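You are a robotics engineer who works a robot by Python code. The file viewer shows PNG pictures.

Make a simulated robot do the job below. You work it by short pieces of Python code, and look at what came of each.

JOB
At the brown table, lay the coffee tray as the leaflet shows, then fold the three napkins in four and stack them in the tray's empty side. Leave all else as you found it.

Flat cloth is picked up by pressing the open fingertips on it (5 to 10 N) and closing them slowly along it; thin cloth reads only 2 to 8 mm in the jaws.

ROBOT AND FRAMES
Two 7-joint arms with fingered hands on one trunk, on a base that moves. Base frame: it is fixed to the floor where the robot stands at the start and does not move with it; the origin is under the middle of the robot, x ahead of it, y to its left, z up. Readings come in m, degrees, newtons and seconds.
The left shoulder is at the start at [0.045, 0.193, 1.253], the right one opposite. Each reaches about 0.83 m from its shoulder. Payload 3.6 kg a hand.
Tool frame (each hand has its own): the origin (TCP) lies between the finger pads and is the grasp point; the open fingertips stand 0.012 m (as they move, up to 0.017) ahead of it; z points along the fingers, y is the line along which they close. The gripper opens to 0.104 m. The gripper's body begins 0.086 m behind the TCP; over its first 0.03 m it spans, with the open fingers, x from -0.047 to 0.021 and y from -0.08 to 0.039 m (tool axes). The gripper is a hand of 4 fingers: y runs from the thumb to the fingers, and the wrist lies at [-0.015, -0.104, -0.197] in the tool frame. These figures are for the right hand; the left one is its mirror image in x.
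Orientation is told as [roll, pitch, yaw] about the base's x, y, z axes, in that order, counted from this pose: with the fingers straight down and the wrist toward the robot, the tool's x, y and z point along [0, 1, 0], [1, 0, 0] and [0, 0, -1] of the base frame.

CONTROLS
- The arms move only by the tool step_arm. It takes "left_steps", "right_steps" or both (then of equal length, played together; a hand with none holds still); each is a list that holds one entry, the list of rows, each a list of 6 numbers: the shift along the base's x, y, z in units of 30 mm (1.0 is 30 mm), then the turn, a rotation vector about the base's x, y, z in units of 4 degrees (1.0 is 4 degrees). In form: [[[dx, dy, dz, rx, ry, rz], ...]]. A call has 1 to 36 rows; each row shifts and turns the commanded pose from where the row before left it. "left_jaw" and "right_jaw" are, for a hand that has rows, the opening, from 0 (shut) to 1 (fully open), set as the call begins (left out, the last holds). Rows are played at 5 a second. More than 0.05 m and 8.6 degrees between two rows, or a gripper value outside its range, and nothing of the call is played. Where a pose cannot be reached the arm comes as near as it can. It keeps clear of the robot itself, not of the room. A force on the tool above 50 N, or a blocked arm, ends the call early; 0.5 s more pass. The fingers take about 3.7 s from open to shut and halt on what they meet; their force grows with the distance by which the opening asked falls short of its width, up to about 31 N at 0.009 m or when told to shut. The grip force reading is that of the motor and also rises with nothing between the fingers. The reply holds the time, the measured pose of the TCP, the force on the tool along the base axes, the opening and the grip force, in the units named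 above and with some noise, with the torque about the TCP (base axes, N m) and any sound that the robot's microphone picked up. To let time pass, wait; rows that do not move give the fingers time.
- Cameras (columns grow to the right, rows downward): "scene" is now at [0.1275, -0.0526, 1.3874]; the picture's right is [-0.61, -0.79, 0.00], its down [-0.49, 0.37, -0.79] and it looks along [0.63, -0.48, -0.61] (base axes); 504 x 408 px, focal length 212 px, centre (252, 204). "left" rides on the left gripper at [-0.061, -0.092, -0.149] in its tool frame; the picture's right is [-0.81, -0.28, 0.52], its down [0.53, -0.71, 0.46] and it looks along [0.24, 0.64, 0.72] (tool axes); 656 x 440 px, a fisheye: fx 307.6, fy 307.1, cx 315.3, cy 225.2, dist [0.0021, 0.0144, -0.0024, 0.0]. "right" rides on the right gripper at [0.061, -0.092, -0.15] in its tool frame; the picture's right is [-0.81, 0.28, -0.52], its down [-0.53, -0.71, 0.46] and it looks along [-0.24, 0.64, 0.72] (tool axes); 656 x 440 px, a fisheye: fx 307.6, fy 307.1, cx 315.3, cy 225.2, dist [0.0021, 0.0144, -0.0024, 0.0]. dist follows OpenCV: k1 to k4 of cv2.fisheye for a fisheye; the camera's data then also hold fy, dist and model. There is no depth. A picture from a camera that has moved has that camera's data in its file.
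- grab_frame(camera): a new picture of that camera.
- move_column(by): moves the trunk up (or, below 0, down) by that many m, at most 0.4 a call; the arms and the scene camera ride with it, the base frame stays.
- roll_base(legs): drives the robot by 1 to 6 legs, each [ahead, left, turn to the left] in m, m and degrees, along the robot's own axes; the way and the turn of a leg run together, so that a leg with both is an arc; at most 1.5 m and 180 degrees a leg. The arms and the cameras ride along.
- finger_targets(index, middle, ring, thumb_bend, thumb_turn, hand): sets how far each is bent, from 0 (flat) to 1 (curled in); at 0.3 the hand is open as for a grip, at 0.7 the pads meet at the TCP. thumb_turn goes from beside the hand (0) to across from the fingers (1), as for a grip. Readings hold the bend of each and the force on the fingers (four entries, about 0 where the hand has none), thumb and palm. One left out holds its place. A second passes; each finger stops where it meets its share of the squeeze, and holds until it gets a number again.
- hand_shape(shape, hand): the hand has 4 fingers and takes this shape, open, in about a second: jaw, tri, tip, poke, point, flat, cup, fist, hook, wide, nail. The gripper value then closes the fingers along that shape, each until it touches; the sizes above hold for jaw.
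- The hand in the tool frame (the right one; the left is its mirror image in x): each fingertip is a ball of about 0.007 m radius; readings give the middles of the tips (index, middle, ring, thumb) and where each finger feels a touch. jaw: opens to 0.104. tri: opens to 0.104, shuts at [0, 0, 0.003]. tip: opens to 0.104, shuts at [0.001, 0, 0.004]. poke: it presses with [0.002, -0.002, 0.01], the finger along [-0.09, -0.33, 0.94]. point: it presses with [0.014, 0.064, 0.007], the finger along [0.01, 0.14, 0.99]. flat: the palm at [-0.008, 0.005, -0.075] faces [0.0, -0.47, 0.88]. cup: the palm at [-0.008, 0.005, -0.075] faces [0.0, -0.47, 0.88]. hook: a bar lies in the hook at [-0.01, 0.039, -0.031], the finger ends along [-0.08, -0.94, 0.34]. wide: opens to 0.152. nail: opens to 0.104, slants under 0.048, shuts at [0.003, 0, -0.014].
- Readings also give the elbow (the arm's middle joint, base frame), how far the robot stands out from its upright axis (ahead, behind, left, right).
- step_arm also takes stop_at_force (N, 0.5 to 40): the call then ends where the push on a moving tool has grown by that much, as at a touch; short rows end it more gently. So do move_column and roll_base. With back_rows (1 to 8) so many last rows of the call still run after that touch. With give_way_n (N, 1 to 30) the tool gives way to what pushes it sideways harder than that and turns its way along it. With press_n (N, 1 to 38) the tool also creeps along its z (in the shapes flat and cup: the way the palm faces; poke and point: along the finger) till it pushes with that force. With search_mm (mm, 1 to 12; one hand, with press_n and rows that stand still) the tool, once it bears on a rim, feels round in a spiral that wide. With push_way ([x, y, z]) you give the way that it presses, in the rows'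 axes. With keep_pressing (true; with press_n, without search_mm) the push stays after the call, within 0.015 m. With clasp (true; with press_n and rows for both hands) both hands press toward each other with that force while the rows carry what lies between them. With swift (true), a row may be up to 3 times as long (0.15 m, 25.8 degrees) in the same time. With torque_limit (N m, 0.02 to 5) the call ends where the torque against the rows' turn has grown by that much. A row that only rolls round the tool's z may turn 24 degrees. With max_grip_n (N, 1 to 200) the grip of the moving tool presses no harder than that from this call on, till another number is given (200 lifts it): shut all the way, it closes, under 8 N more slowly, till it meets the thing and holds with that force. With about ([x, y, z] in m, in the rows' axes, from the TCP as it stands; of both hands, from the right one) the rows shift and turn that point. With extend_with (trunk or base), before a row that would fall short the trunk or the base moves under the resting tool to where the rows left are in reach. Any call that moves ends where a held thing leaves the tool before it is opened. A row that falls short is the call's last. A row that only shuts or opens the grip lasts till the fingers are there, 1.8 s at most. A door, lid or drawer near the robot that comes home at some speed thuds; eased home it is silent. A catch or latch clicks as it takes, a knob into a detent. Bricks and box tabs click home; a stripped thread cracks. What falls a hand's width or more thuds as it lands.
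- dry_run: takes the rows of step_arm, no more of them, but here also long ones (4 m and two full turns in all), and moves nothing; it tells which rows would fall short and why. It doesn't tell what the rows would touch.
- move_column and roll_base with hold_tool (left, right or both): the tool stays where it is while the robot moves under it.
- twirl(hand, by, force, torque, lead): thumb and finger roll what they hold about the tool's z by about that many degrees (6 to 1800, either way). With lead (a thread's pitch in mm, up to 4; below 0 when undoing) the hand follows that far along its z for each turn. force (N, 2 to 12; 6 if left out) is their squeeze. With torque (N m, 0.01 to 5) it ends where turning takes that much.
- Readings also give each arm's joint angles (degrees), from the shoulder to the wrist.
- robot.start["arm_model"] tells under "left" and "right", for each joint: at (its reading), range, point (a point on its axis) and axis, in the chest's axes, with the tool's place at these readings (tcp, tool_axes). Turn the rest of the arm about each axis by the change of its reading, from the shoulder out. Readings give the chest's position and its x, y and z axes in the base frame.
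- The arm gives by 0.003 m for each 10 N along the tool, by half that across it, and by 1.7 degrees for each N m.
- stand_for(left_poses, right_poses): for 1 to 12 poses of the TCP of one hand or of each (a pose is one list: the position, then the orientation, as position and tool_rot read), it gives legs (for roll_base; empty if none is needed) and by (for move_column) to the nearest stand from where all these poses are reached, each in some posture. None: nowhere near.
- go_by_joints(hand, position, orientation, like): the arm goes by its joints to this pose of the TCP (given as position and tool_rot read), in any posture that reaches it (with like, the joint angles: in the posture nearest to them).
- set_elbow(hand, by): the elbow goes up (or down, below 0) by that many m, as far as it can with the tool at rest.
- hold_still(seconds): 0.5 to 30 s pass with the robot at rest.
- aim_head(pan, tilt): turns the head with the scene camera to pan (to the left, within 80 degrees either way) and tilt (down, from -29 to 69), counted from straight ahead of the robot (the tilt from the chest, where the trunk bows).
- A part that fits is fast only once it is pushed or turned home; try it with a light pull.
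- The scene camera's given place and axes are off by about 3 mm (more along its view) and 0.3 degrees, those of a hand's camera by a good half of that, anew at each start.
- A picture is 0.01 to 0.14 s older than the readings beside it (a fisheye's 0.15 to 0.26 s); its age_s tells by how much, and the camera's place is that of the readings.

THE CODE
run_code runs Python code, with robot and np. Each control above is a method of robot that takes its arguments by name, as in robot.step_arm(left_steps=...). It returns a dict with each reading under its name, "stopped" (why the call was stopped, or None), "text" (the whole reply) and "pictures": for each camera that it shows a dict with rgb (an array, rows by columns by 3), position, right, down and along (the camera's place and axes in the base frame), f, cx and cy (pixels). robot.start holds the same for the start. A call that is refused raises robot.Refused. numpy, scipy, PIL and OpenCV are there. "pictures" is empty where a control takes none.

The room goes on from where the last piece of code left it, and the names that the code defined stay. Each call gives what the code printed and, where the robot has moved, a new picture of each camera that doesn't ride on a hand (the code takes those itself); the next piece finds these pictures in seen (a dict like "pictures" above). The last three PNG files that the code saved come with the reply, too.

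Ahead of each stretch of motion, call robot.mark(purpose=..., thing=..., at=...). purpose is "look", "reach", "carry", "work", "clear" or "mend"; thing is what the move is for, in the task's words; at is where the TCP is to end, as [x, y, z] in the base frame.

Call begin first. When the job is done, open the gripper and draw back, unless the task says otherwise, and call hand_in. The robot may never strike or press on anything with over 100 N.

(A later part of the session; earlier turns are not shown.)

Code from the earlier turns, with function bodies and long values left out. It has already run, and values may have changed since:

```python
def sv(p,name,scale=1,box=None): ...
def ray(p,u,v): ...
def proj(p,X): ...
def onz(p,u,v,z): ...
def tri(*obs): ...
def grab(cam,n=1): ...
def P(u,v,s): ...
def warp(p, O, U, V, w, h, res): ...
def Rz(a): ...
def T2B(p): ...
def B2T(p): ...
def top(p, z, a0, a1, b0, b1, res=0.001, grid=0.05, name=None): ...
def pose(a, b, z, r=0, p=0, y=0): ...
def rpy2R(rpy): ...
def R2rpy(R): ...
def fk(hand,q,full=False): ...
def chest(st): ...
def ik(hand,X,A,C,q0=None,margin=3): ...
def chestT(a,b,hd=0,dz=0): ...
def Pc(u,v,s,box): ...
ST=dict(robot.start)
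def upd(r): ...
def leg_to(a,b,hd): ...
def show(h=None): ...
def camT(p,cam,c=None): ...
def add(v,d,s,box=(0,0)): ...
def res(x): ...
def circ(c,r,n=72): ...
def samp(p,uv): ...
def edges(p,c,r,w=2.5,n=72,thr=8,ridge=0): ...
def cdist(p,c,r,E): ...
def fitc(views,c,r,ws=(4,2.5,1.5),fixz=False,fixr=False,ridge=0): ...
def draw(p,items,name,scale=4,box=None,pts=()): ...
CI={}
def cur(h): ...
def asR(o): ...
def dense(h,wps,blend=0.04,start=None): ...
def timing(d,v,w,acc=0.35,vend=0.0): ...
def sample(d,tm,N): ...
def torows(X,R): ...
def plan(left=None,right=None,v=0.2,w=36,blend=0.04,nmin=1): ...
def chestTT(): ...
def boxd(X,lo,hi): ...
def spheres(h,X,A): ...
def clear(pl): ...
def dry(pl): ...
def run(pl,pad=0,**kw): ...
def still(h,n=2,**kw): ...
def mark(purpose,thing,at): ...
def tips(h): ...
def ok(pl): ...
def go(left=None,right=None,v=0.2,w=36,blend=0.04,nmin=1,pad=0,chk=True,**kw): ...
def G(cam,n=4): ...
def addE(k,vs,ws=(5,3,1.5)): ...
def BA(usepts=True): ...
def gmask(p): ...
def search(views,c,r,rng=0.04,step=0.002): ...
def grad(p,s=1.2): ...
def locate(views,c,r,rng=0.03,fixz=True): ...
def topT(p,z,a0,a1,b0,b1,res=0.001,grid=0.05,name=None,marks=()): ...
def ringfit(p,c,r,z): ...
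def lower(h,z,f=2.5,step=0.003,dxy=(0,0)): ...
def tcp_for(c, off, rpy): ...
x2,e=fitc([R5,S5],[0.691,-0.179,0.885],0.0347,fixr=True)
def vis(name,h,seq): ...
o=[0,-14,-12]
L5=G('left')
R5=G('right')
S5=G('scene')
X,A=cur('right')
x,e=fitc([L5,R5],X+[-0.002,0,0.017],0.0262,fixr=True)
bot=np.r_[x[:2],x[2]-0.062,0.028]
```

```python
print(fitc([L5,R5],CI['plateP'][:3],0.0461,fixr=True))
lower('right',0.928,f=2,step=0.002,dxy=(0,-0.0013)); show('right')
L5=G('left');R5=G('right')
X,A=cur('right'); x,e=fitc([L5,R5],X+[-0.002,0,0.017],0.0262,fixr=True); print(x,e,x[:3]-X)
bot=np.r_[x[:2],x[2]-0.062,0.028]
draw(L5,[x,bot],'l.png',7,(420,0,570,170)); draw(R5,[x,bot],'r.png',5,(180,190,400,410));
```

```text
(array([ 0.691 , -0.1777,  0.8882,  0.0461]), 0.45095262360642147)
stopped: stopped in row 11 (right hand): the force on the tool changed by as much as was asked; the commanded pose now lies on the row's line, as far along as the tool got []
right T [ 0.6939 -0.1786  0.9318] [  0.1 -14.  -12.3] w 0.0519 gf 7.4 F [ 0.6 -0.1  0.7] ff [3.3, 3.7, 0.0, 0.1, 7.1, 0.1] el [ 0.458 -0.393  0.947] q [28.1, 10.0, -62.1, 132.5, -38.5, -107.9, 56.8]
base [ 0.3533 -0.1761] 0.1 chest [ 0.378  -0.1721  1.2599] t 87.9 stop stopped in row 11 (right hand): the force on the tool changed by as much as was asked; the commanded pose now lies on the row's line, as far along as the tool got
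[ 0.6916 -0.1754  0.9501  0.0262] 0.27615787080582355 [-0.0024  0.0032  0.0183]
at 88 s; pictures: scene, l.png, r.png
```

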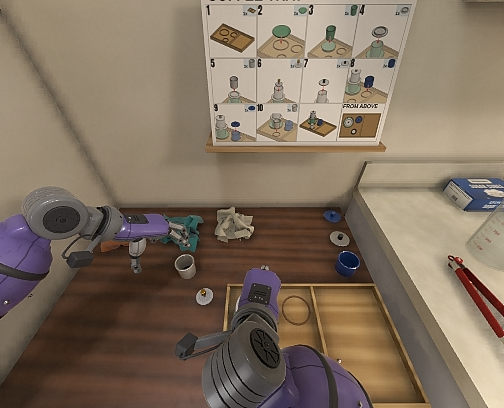

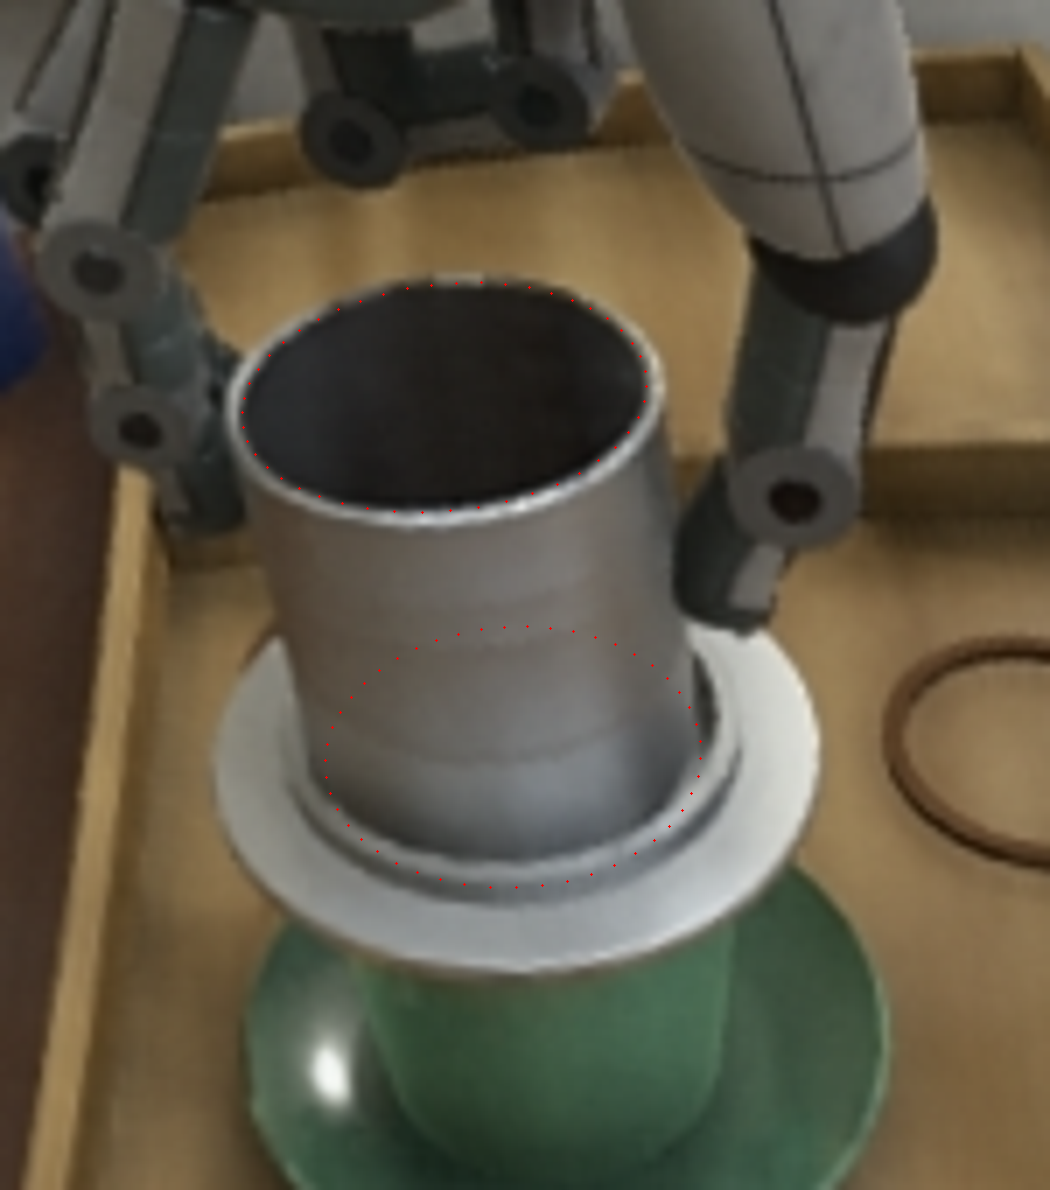

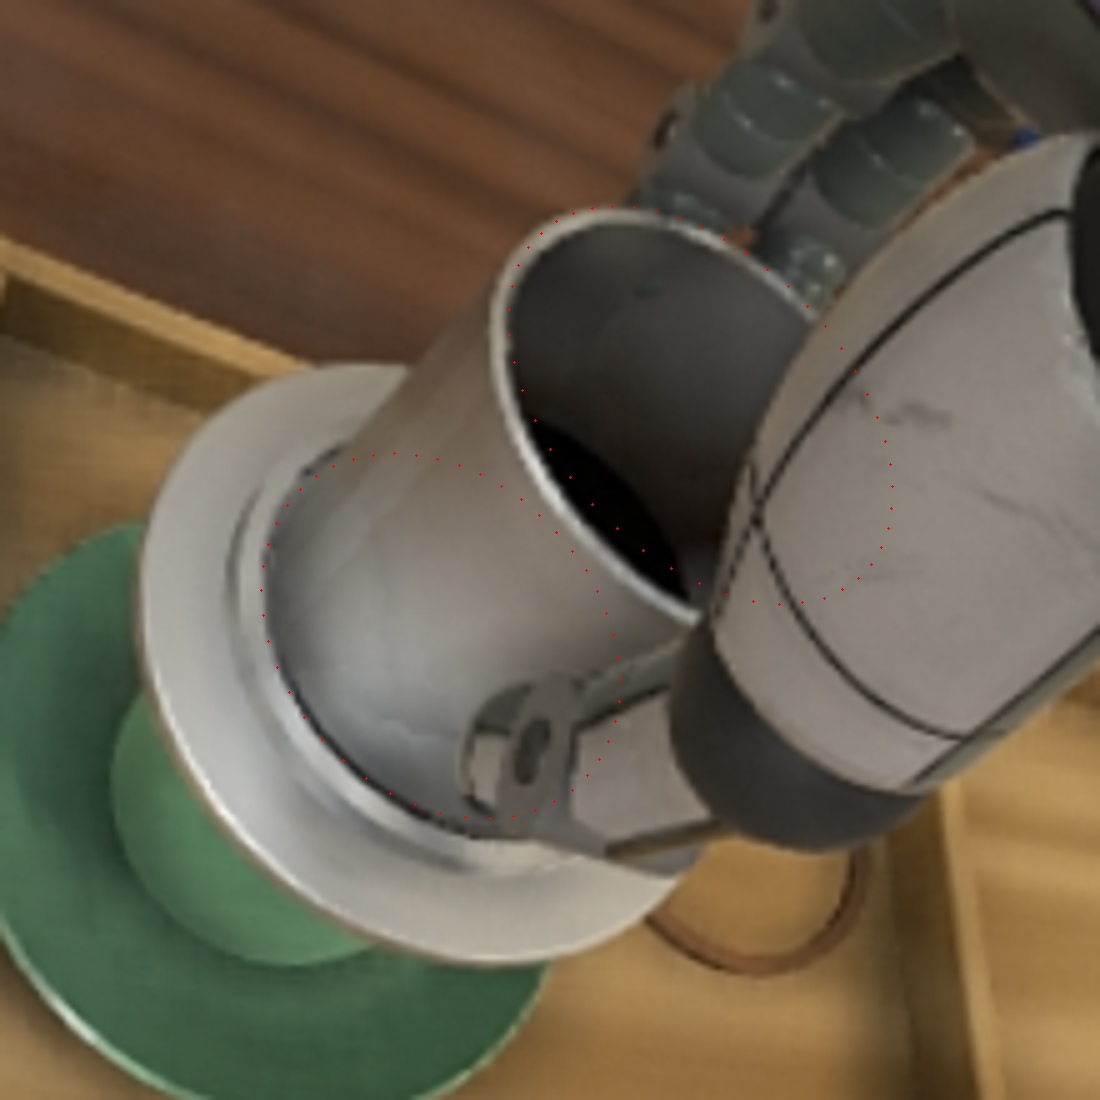

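```python
mark('clear','filter chamber',[0.76,-0.40,0.98])
still('right',3,right_jaw=0.85)
upd(robot.hand_shape(shape='tip',hand='left'))
mark('reach','filter press',[0.7543,-0.0391,0.86])
go(right=[([0.685,-0.245,0.95],[0,-12,-10],0.025),([0.76,-0.40,0.98],[0,0,35])],v=0.18)
go(left=[([0.756,-0.035,0.90],[0,0,-45]),([0.7543,-0.0391,0.858],[0,0,-45])],v=0.15,pad=2,left_jaw=0.33)
show(); print(ST['left_fingertips'])
L5=G('left');R5=G('right');S5=G('scene')
x,e=fitc([L5,R5],CI['press'][:3],0.0231,fixr=True); print('press',x,e)
x2,e=fitc([R5,S5],[0.6916,-0.176,0.95],0.0262,fixr=True); print('chamber',x2,e); CI['chamberP']=x2
draw(R5,[x,x2],'r.png',4,(0,0,300,260),pts=tips('left')); draw(L5,[x,x2],'l.png',2,pts=tips('left'));
```

```text
['left_mean force: [-0.21, -0.5, -0.05]', 'right_mean force: [0.4, -0.17, 0.19]', "right joints allow a turn about the tool's z of: [20.0, -320.0]"] None
right 12 rows; near: {}
hands apart 0.136
right hand would fall short: row 3, 4, 5, 6, 7, 8, 9, 10, 11 (row 3: joint 4 at its end (1 is at the shoulder); short by 0.004 m and 0.0 degrees; another posture of the arm reaches the last pose; with extend_with the robot looks for a place from which the rows are in reach)
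right fingertips at the last pose, as now bent (base frame): [[0.608, -0.63, 0.976], [0.612, -0.648, 0.976], [0.559, -0.677, 1.035], [0.51, -0.663, 0.977]]
Traceback (most recent call last):
  File "code45", line 6, in <module>
    go(right=[([0.685,-0.245,0.95],[0,-12,-10],0.025),([0.76,-0.40,0.98],[0,0,35])],v=0.18)
    ~~^^^^^^^^^^^^^^^^^^^^^^^^^^^^^^^^^^^^^^^^^^^^^^^^^^^^^^^^^^^^^^^^^^^^^^^^^^^^^^^^^^^^^
  File "code15", line 14, in go
    if not ok(pl): raise RuntimeError('not in reach')
                   ^^^^^^^^^^^^^^^^^^^^^^^^^^^^^^^^^^
RuntimeError: not in reach
at 91 s; pictures: scene
```

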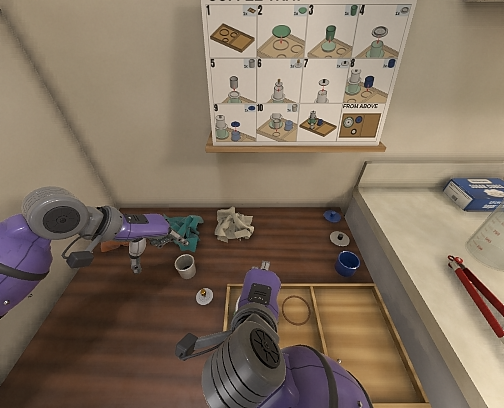

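```python
mark('clear','filter chamber',[0.78,-0.40,0.975])
go(right=[([0.693,-0.238,0.94],[0,-4,-10],0.015),([0.75,-0.29,0.95],[0,0,8]),([0.78,-0.40,0.975],[0,0,38])],v=0.18)
mark('reach','filter press',[0.7543,-0.0391,0.832])
go(left=[([0.756,-0.035,0.90],[0,0,-45]),([0.7543,-0.0391,0.858],[0,0,-45])],v=0.15,pad=2,left_jaw=0.33)
show(); print(ST['left_fingertips'])
L5=G('left');R5=G('right');S5=G('scene')
x,e=fitc([L5,R5],CI['press'][:3],0.0231,fixr=True); print('press',x,e)
x2,e=fitc([R5,S5],[0.6916,-0.176,0.95],0.0262,fixr=True); print('chamber',x2,e); CI['chamberP']=x2
draw(R5,[x,x2],'r.png',4,(0,0,300,260),pts=tips('left')); draw(L5,[x,x2],'l.png',2,pts=tips('left'));
```

```text
right 12 rows; near: {}
hands apart 0.136
["right joints allow a turn about the tool's z of: [70.0, -190.0]"]
left 7 rows; near: {}
hands apart 0.271
['left_mean force: [0.03, -0.54, -0.26]', 'right_mean force: [0.32, -0.19, 0.06]', "left joints allow a turn about the tool's z of: [200.0, -130.0]"]
left T [ 0.7548 -0.0393  0.858 ] [ -0.2  -0.1 -45.2] w 0.0351 gf 0.0 F [ 0.1 -0.6 -0.2] ff [0.0, 0.1, 0.0, 0.0, 0.1, 0.0] el [0.465 0.223 1.024] q [29.4, 43.1, -30.6, 118.8, 45.3, -63.4, -3.6]
right T [ 0.7802 -0.4005  0.9753] [ 0.2  0.  38.1] w 0.0896 gf 0.1 F [0.4 0.1 0. ] ff [0.0, 0.0, 0.0, 0.0, 0.0, 0.0] el [ 0.472 -0.586  1.044] q [31.4, 45.5, -5.1, 122.4, 60.2, -82.9, -7.1]
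base [ 0.3533 -0.1761] 0.1 chest [ 0.3779 -0.1721  1.2601] t 96.3 stop None
[[0.0, 0.0232, 0.0034], [0.0087, -0.0039, -0.0465], [0.0247, -0.0071, -0.0551], [-0.0003, -0.026, 0.0029]]
press [ 0.7543 -0.0397  0.8056  0.0231] 0.3430135322128948
chamber [ 0.6932 -0.1787  0.9488  0.0262] 0.571795442891656
at 96 s; pictures: scene, r.png, l.png
```

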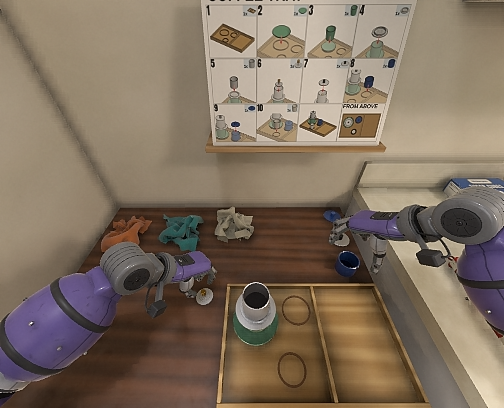

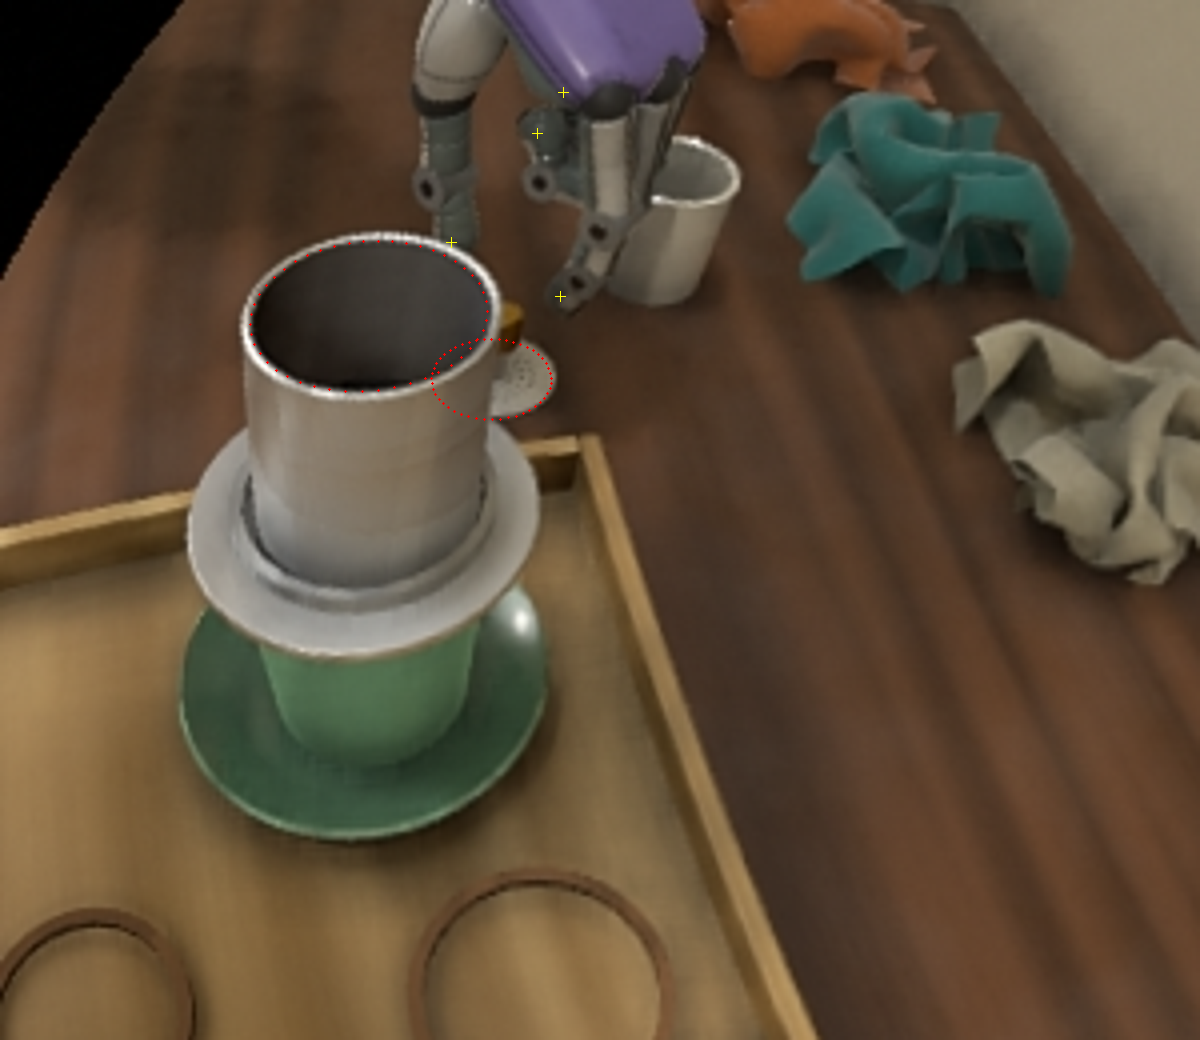

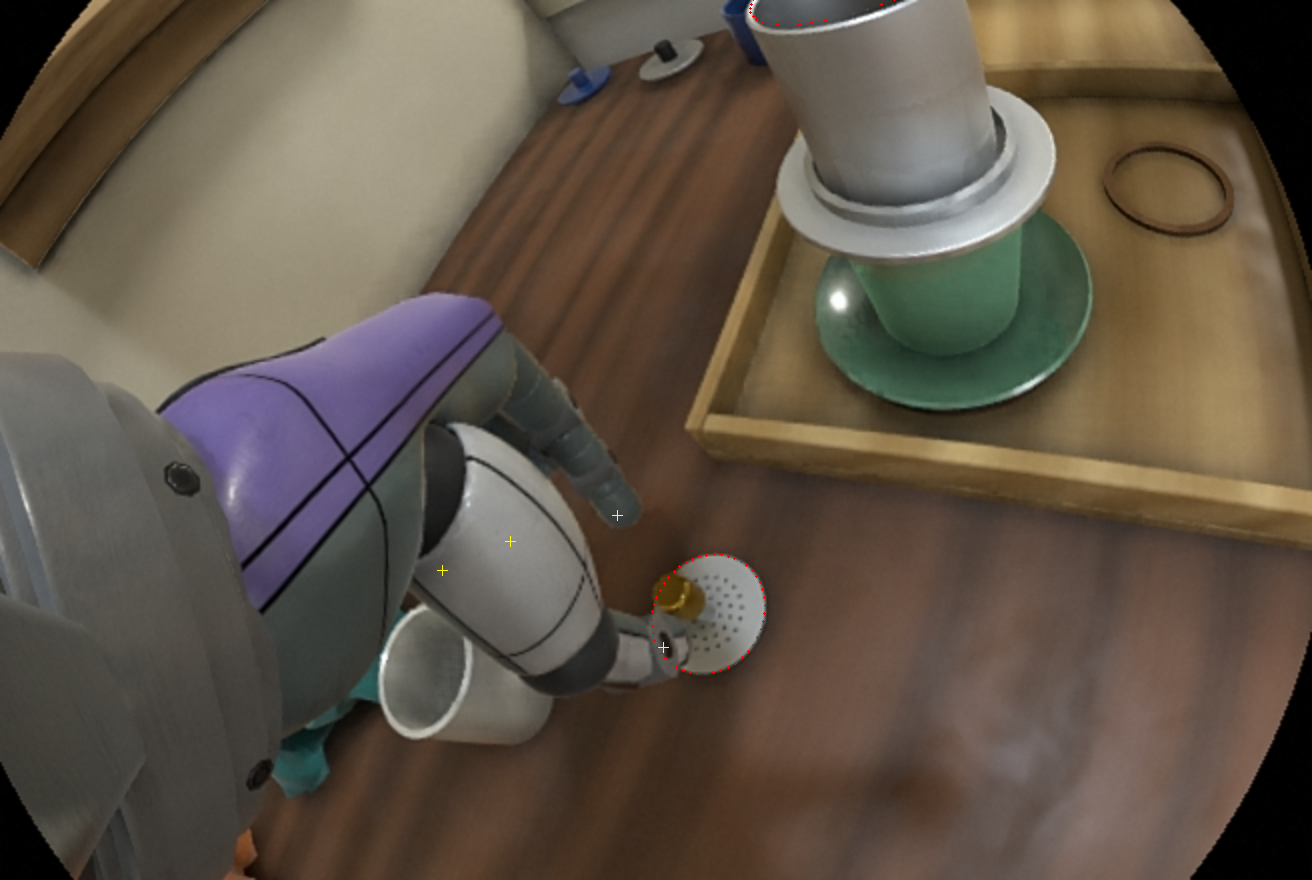

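```python
print(onz(L5,*P(672,591,2),0.835),onz(L5,*P(672,591,2),0.838))
go(left=[([0.7543,-0.0397,0.8335],[0,0,-45])],v=0.07,left_jaw=0.25)
still('left',5,left_jaw=0.0,max_grip_n=6)
show('left'); print(ST['left_fingertips'])
L5=G('left');R5=G('right')
X,A=cur('left'); x,e=fitc([L5,R5],[0.7543,-0.0397,0.8056],0.0231,fixr=True); print('press',x,e,A.T@(x[:3]-X))
draw(R5,[x],'r.png',8,(70,0,200,130),pts=tips('left')); draw(L5,[x],'l.png',6,(250,200,430,380),pts=tips('left'));
```

```text
[ 0.7532 -0.0399  0.835 ] [ 0.7513 -0.0396  0.838 ]
left 3 rows; near: {}
hands apart 0.273
["left joints allow a turn about the tool's z of: [200.0, -130.0]"]
['left_mean force: [0.21, -0.23, -0.05]', 'left_touch: [[-0.0001, 0.0065, 0.0038], -, -, [0.0003, -0.0064, 0.0032]]', 'right_mean force: [0.32, -0.19, 0.09]', "left joints allow a turn about the tool's z of: [200.0, -130.0]"] None
left T [ 0.7538 -0.0394  0.8344] [  0.2   0.3 -44.7] w 0.0078 gf 6.2 F [0.3 0.  0.2] ff [5.2, 0.1, 0.1, 0.0, 5.2, 0.0] el [0.459 0.217 1.018] q [27.9, 42.0, -31.8, 116.0, 42.9, -60.6, -4.6]
base [ 0.3533 -0.1761] 0.1 chest [ 0.3779 -0.1721  1.2601] t 99.5 stop None
[[-0.0019, 0.0107, 0.0041], [0.0078, -0.0035, -0.056], [0.0243, -0.0058, -0.0639], [0.0001, -0.0121, 0.0037]]
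press [ 0.7546 -0.0395  0.8052  0.0231] 0.2412972102625156 [0.0004 0.0008 0.0292]
at 100 s; pictures: scene, r.png, l.png
```

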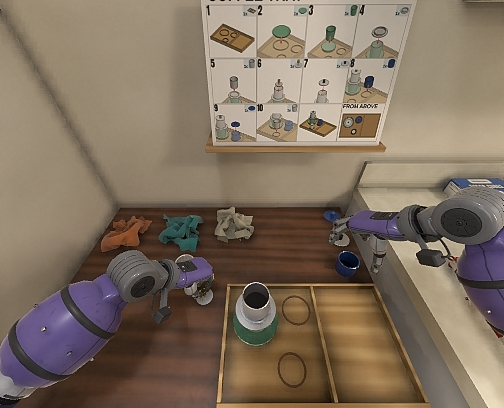

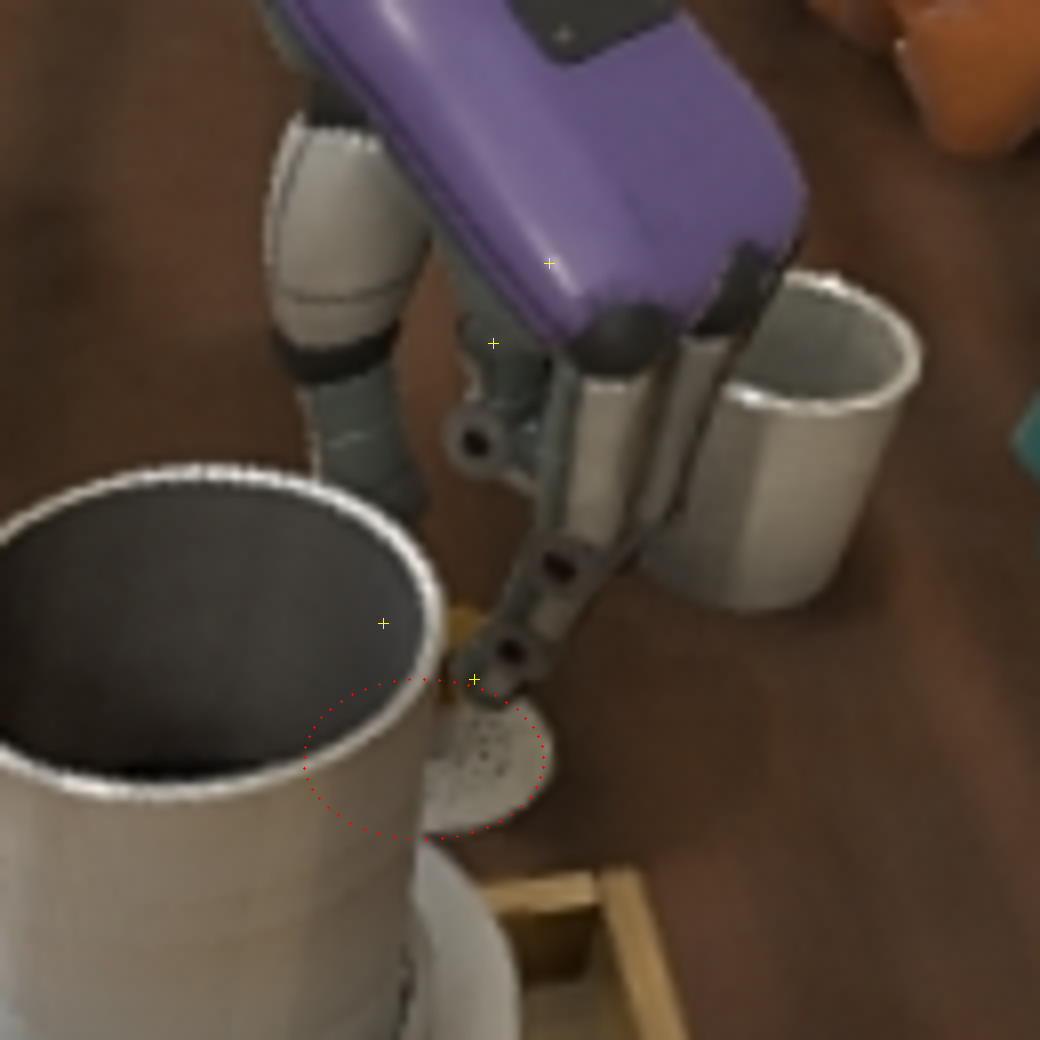

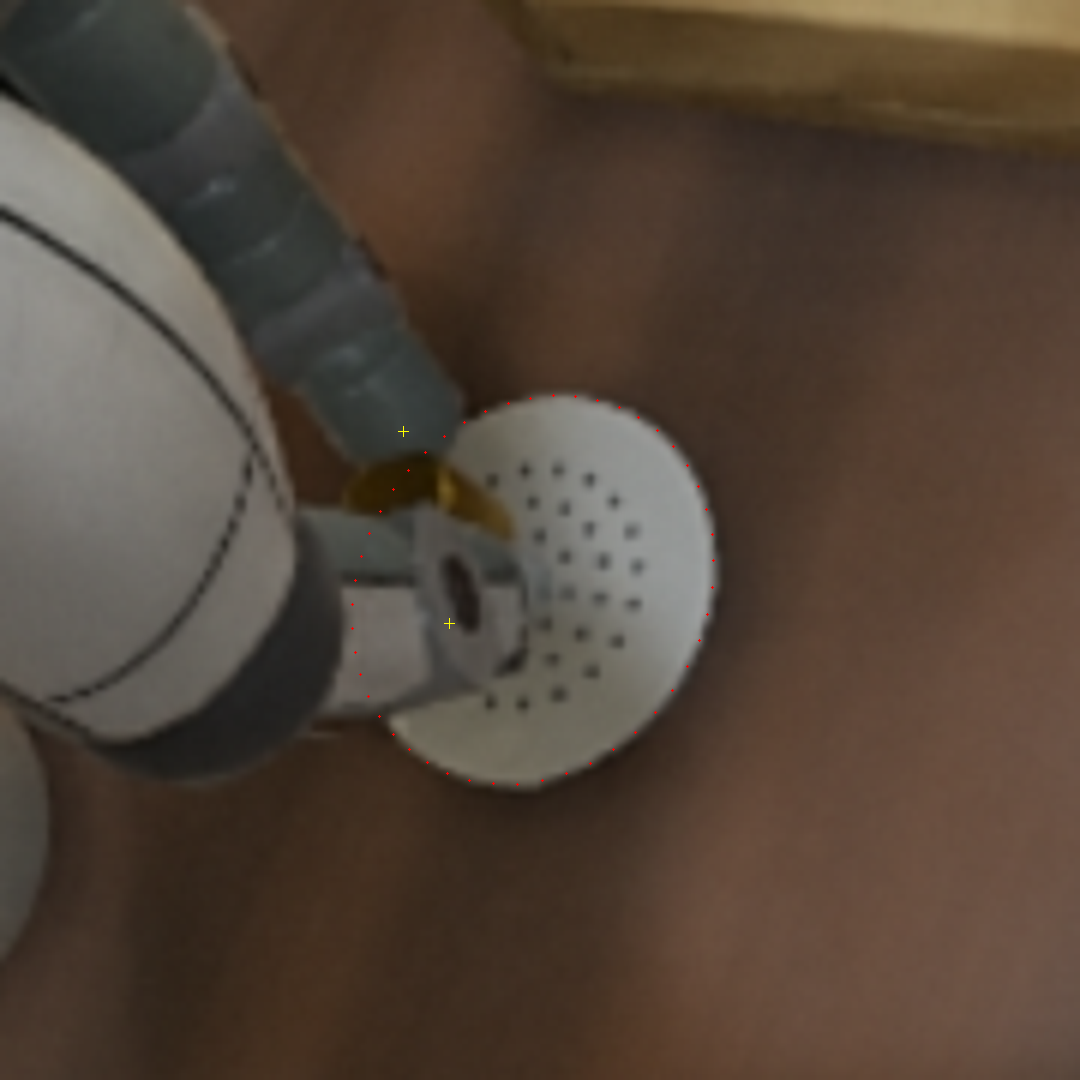

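```python
o=[0,0,-58]; t=tcp_for([0.6922,-0.1772],[0.0004,0.0008,0],o)
mark('carry','filter press',[*t,0.95])
go(left=[([0.754,-0.04,0.90],[0,0,-46],0.04),([0.735,-0.08,0.995],[0,0,-52]),([*t,1.005],o,0.012),([*t,0.991],o)],v=0.14,pad=2)
show('left')
L5=G('left');R5=G('right')
X,A=cur('left'); x,e=fitc([L5,R5],X+A@[0.0004,0.0008,0.0292],0.0231,fixr=True); print('press',x,e,A.T@(x[:3]-X))
x2,e=fitc([R5,L5],CI['chamberP'][:3],0.0262,fixr=True); print('chamber',x2,e)
draw(R5,[x,x2],'r.png',8,(30,0,160,130),pts=tips('left')); draw(L5,[x,x2],'l.png',6,(250,200,430,380),pts=tips('left'));
```

```text
left 13 rows; near: {}
hands apart 0.134
['left_mean force: [0.13, -0.05, -0.46]', 'left_touch: [[0.0005, 0.0066, 0.0032], -, -, [0.0002, -0.0056, 0.0025]]', 'right_mean force: [0.34, -0.2, 0.11]', "left joints allow a turn about the tool's z of: [220.0, -40.0]"]
left T [ 0.6915 -0.177   0.99  ] [  0.   -0.1 -58.2] w 0.0078 gf 6.5 F [ 0.2  0.1 -0.4] ff [5.0, 0.0, 0.0, 0.0, 5.1, 0.0] el [0.569 0.144 1.022] q [51.5, 27.1, -44.9, 136.2, 45.0, -92.3, 14.1]
base [ 0.3533 -0.1761] 0.1 chest [ 0.378  -0.1721  1.2601] t 102.6 stop None
press [ 0.6919 -0.1771  0.9595  0.0231] 0.35309838132976 [0.0003 0.0003 0.0305]
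chamber [ 0.694  -0.1788  0.9481  0.0262] 0.4650104832997283
at 103 s; pictures: scene, r.png, l.png
```

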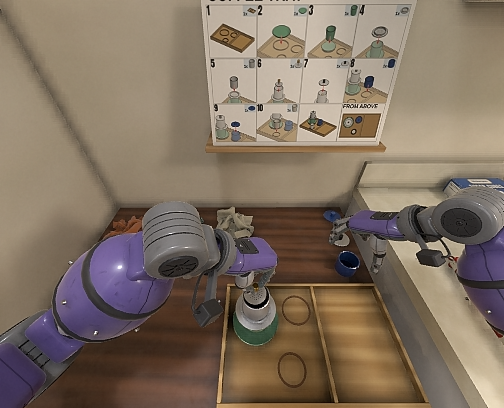

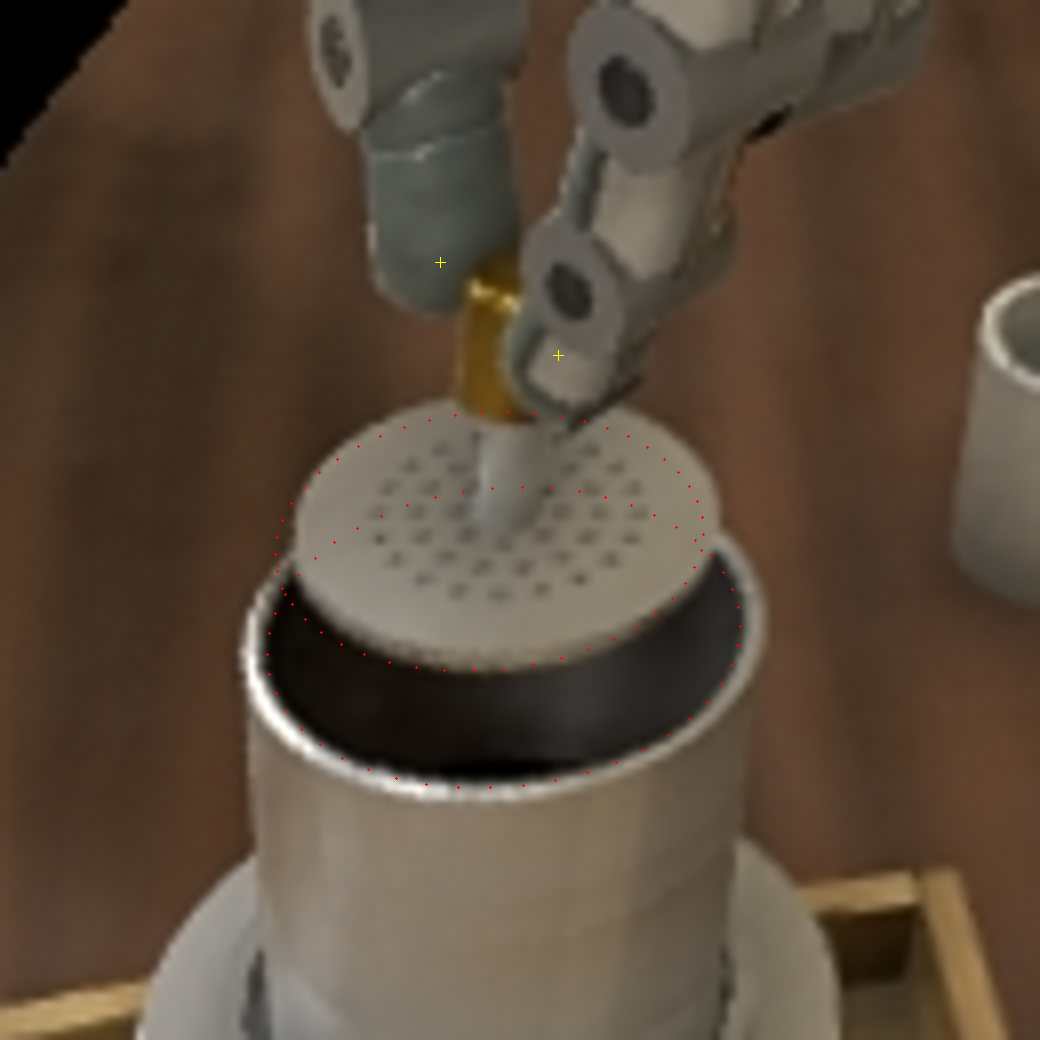

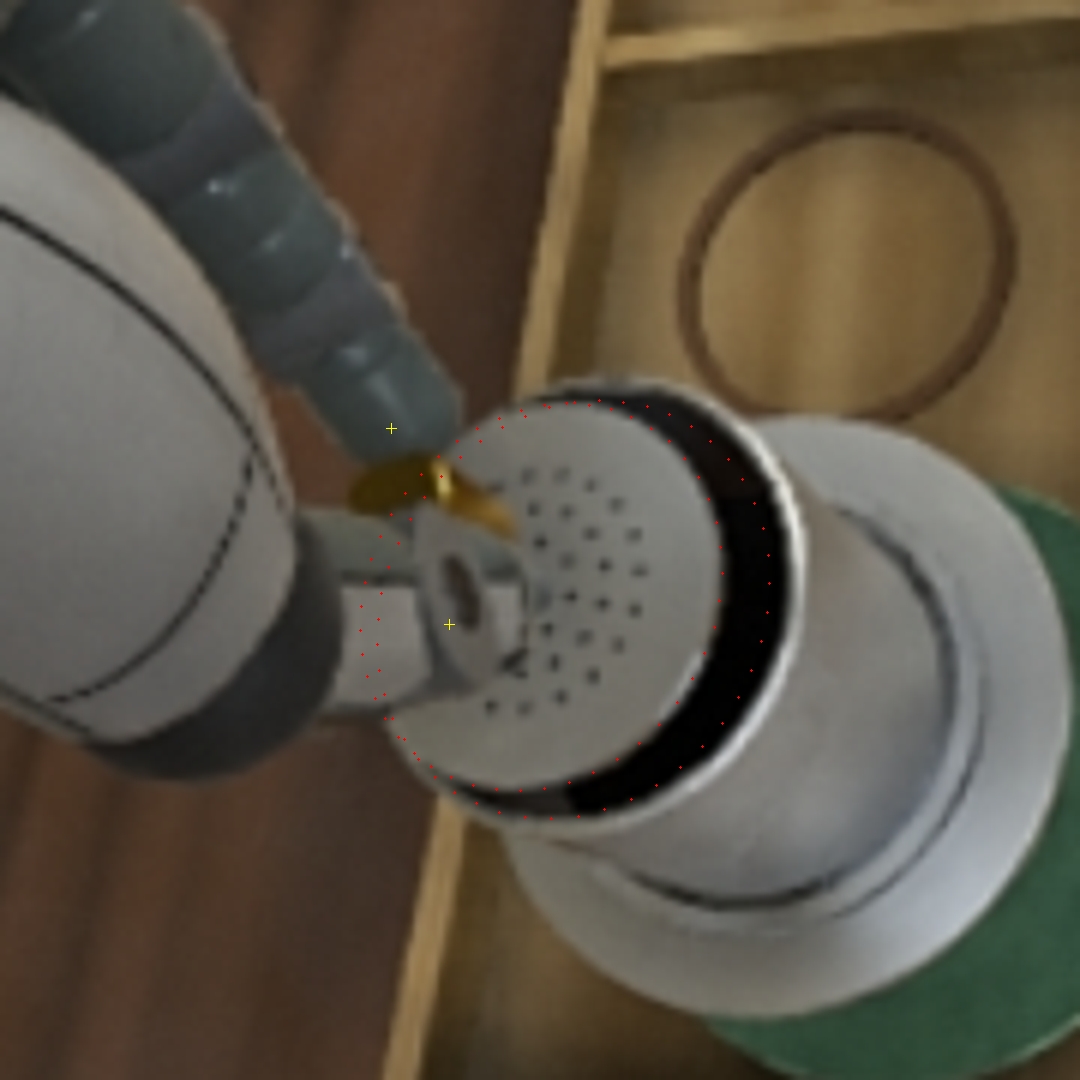

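```python
ds=[]
for p in (L5,R5):
    a,_=fitc([p],[0.6925,-0.177,0.9605],0.0231,fixr=True,fixz=True); b,_=fitc([p],[0.693,-0.178,0.949],0.0262,fixr=True,fixz=True); print(a,b,b[:2]-a[:2]); ds.append(b[:2]-a[:2])
d=np.clip(np.mean(ds,0),-0.002,0.002)
lower('left',0.951,f=1.5,step=0.003,dxy=d); show('left')
L5=G('left');R5=G('right')
draw(R5,[],'r.png',8,(30,0,160,130),pts=tips('left')); draw(L5,[],'l.png',6,(250,200,430,380),pts=tips('left'));
```

```text
[ 0.6914 -0.1768  0.9605  0.0231] [ 0.6908 -0.1793  0.949   0.0262] [-0.0006 -0.0024]
[ 0.6936 -0.1763  0.9605  0.0231] [ 0.6942 -0.1797  0.949   0.0262] [ 0.0006 -0.0034]
stopped: None []
left T [ 0.6916 -0.1789  0.951 ] [  0.   -0.1 -58.2] w 0.0078 gf 5.9 F [ 0.3 -0.1  0.1] ff [4.9, 0.1, 0.0, 0.0, 5.1, 0.1] el [0.546 0.152 1.011] q [46.6, 28.8, -47.5, 133.4, 40.2, -85.8, 11.0]
base [ 0.3533 -0.1761] 0.1 chest [ 0.3779 -0.1721  1.2601] t 105.8 stop None
at 106 s; pictures: scene, r.png, l.png
```

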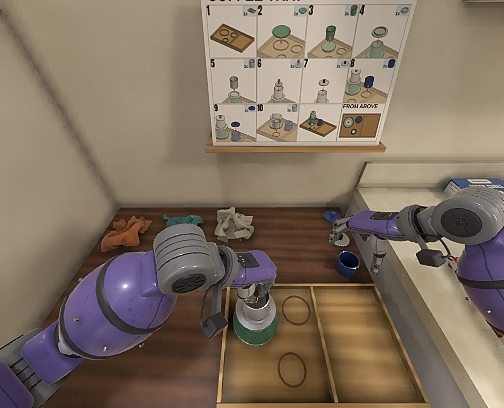

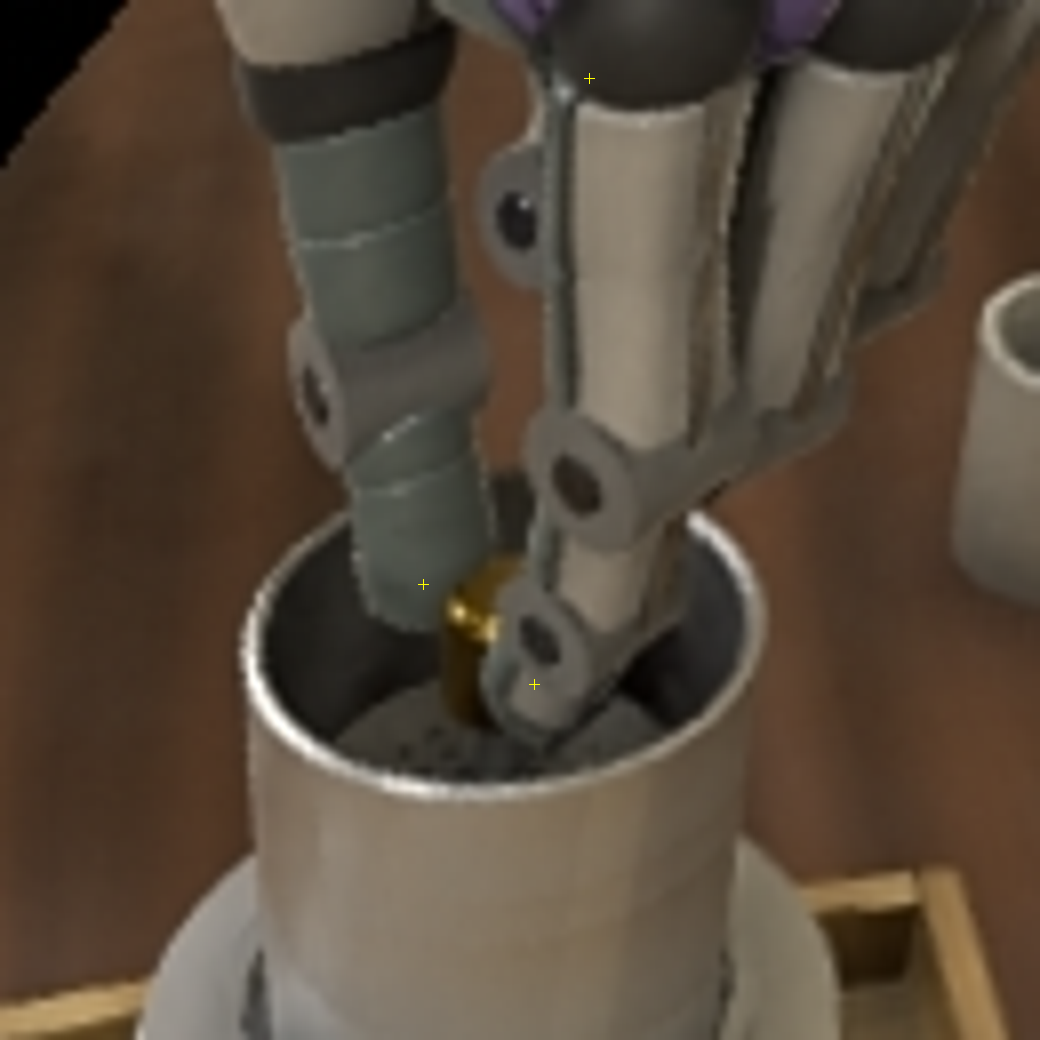

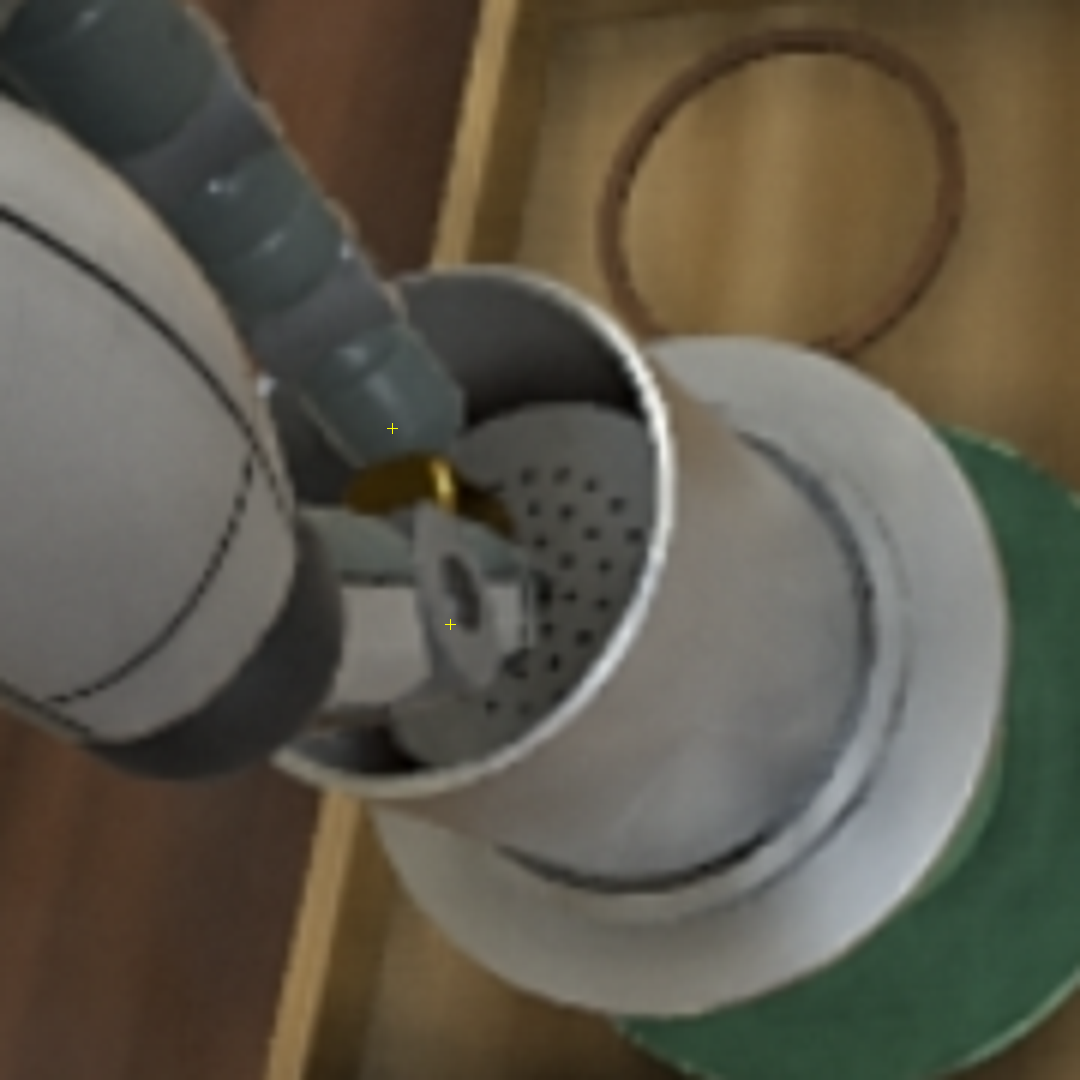

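```python
lower('left',0.9475,f=1.2,step=0.002)
mark('clear','filter press',[0.692,-0.179,0.98])
still('left',4,left_jaw=0.16); show('left')
L5=G('left');R5=G('right')
draw(R5,[],'r.png',8,(30,0,160,130),pts=tips('left')); draw(L5,[],'l.png',6,(250,200,430,380),pts=tips('left'));
```

```text
stopped: None []
['left_mean force: [0.07, -0.41, -0.23]', 'right_mean force: [0.34, -0.22, 0.11]', "left joints allow a turn about the tool's z of: [220.0, -70.0]"] None
left T [ 0.6917 -0.1789  0.9477] [  0.   -0.1 -58.2] w 0.0145 gf 0.1 F [ 0.4 -0.4 -0.1] ff [0.3, 0.0, 0.0, 0.1, 0.2, 0.0] el [0.544 0.152 1.01 ] q [46.2, 28.9, -47.7, 133.2, 39.9, -85.2, 10.7]
base [ 0.3533 -0.1761] 0.1 chest [ 0.3779 -0.1721  1.2601] t 108.5 stop None
at 109 s; pictures: scene, r.png, l.png
```

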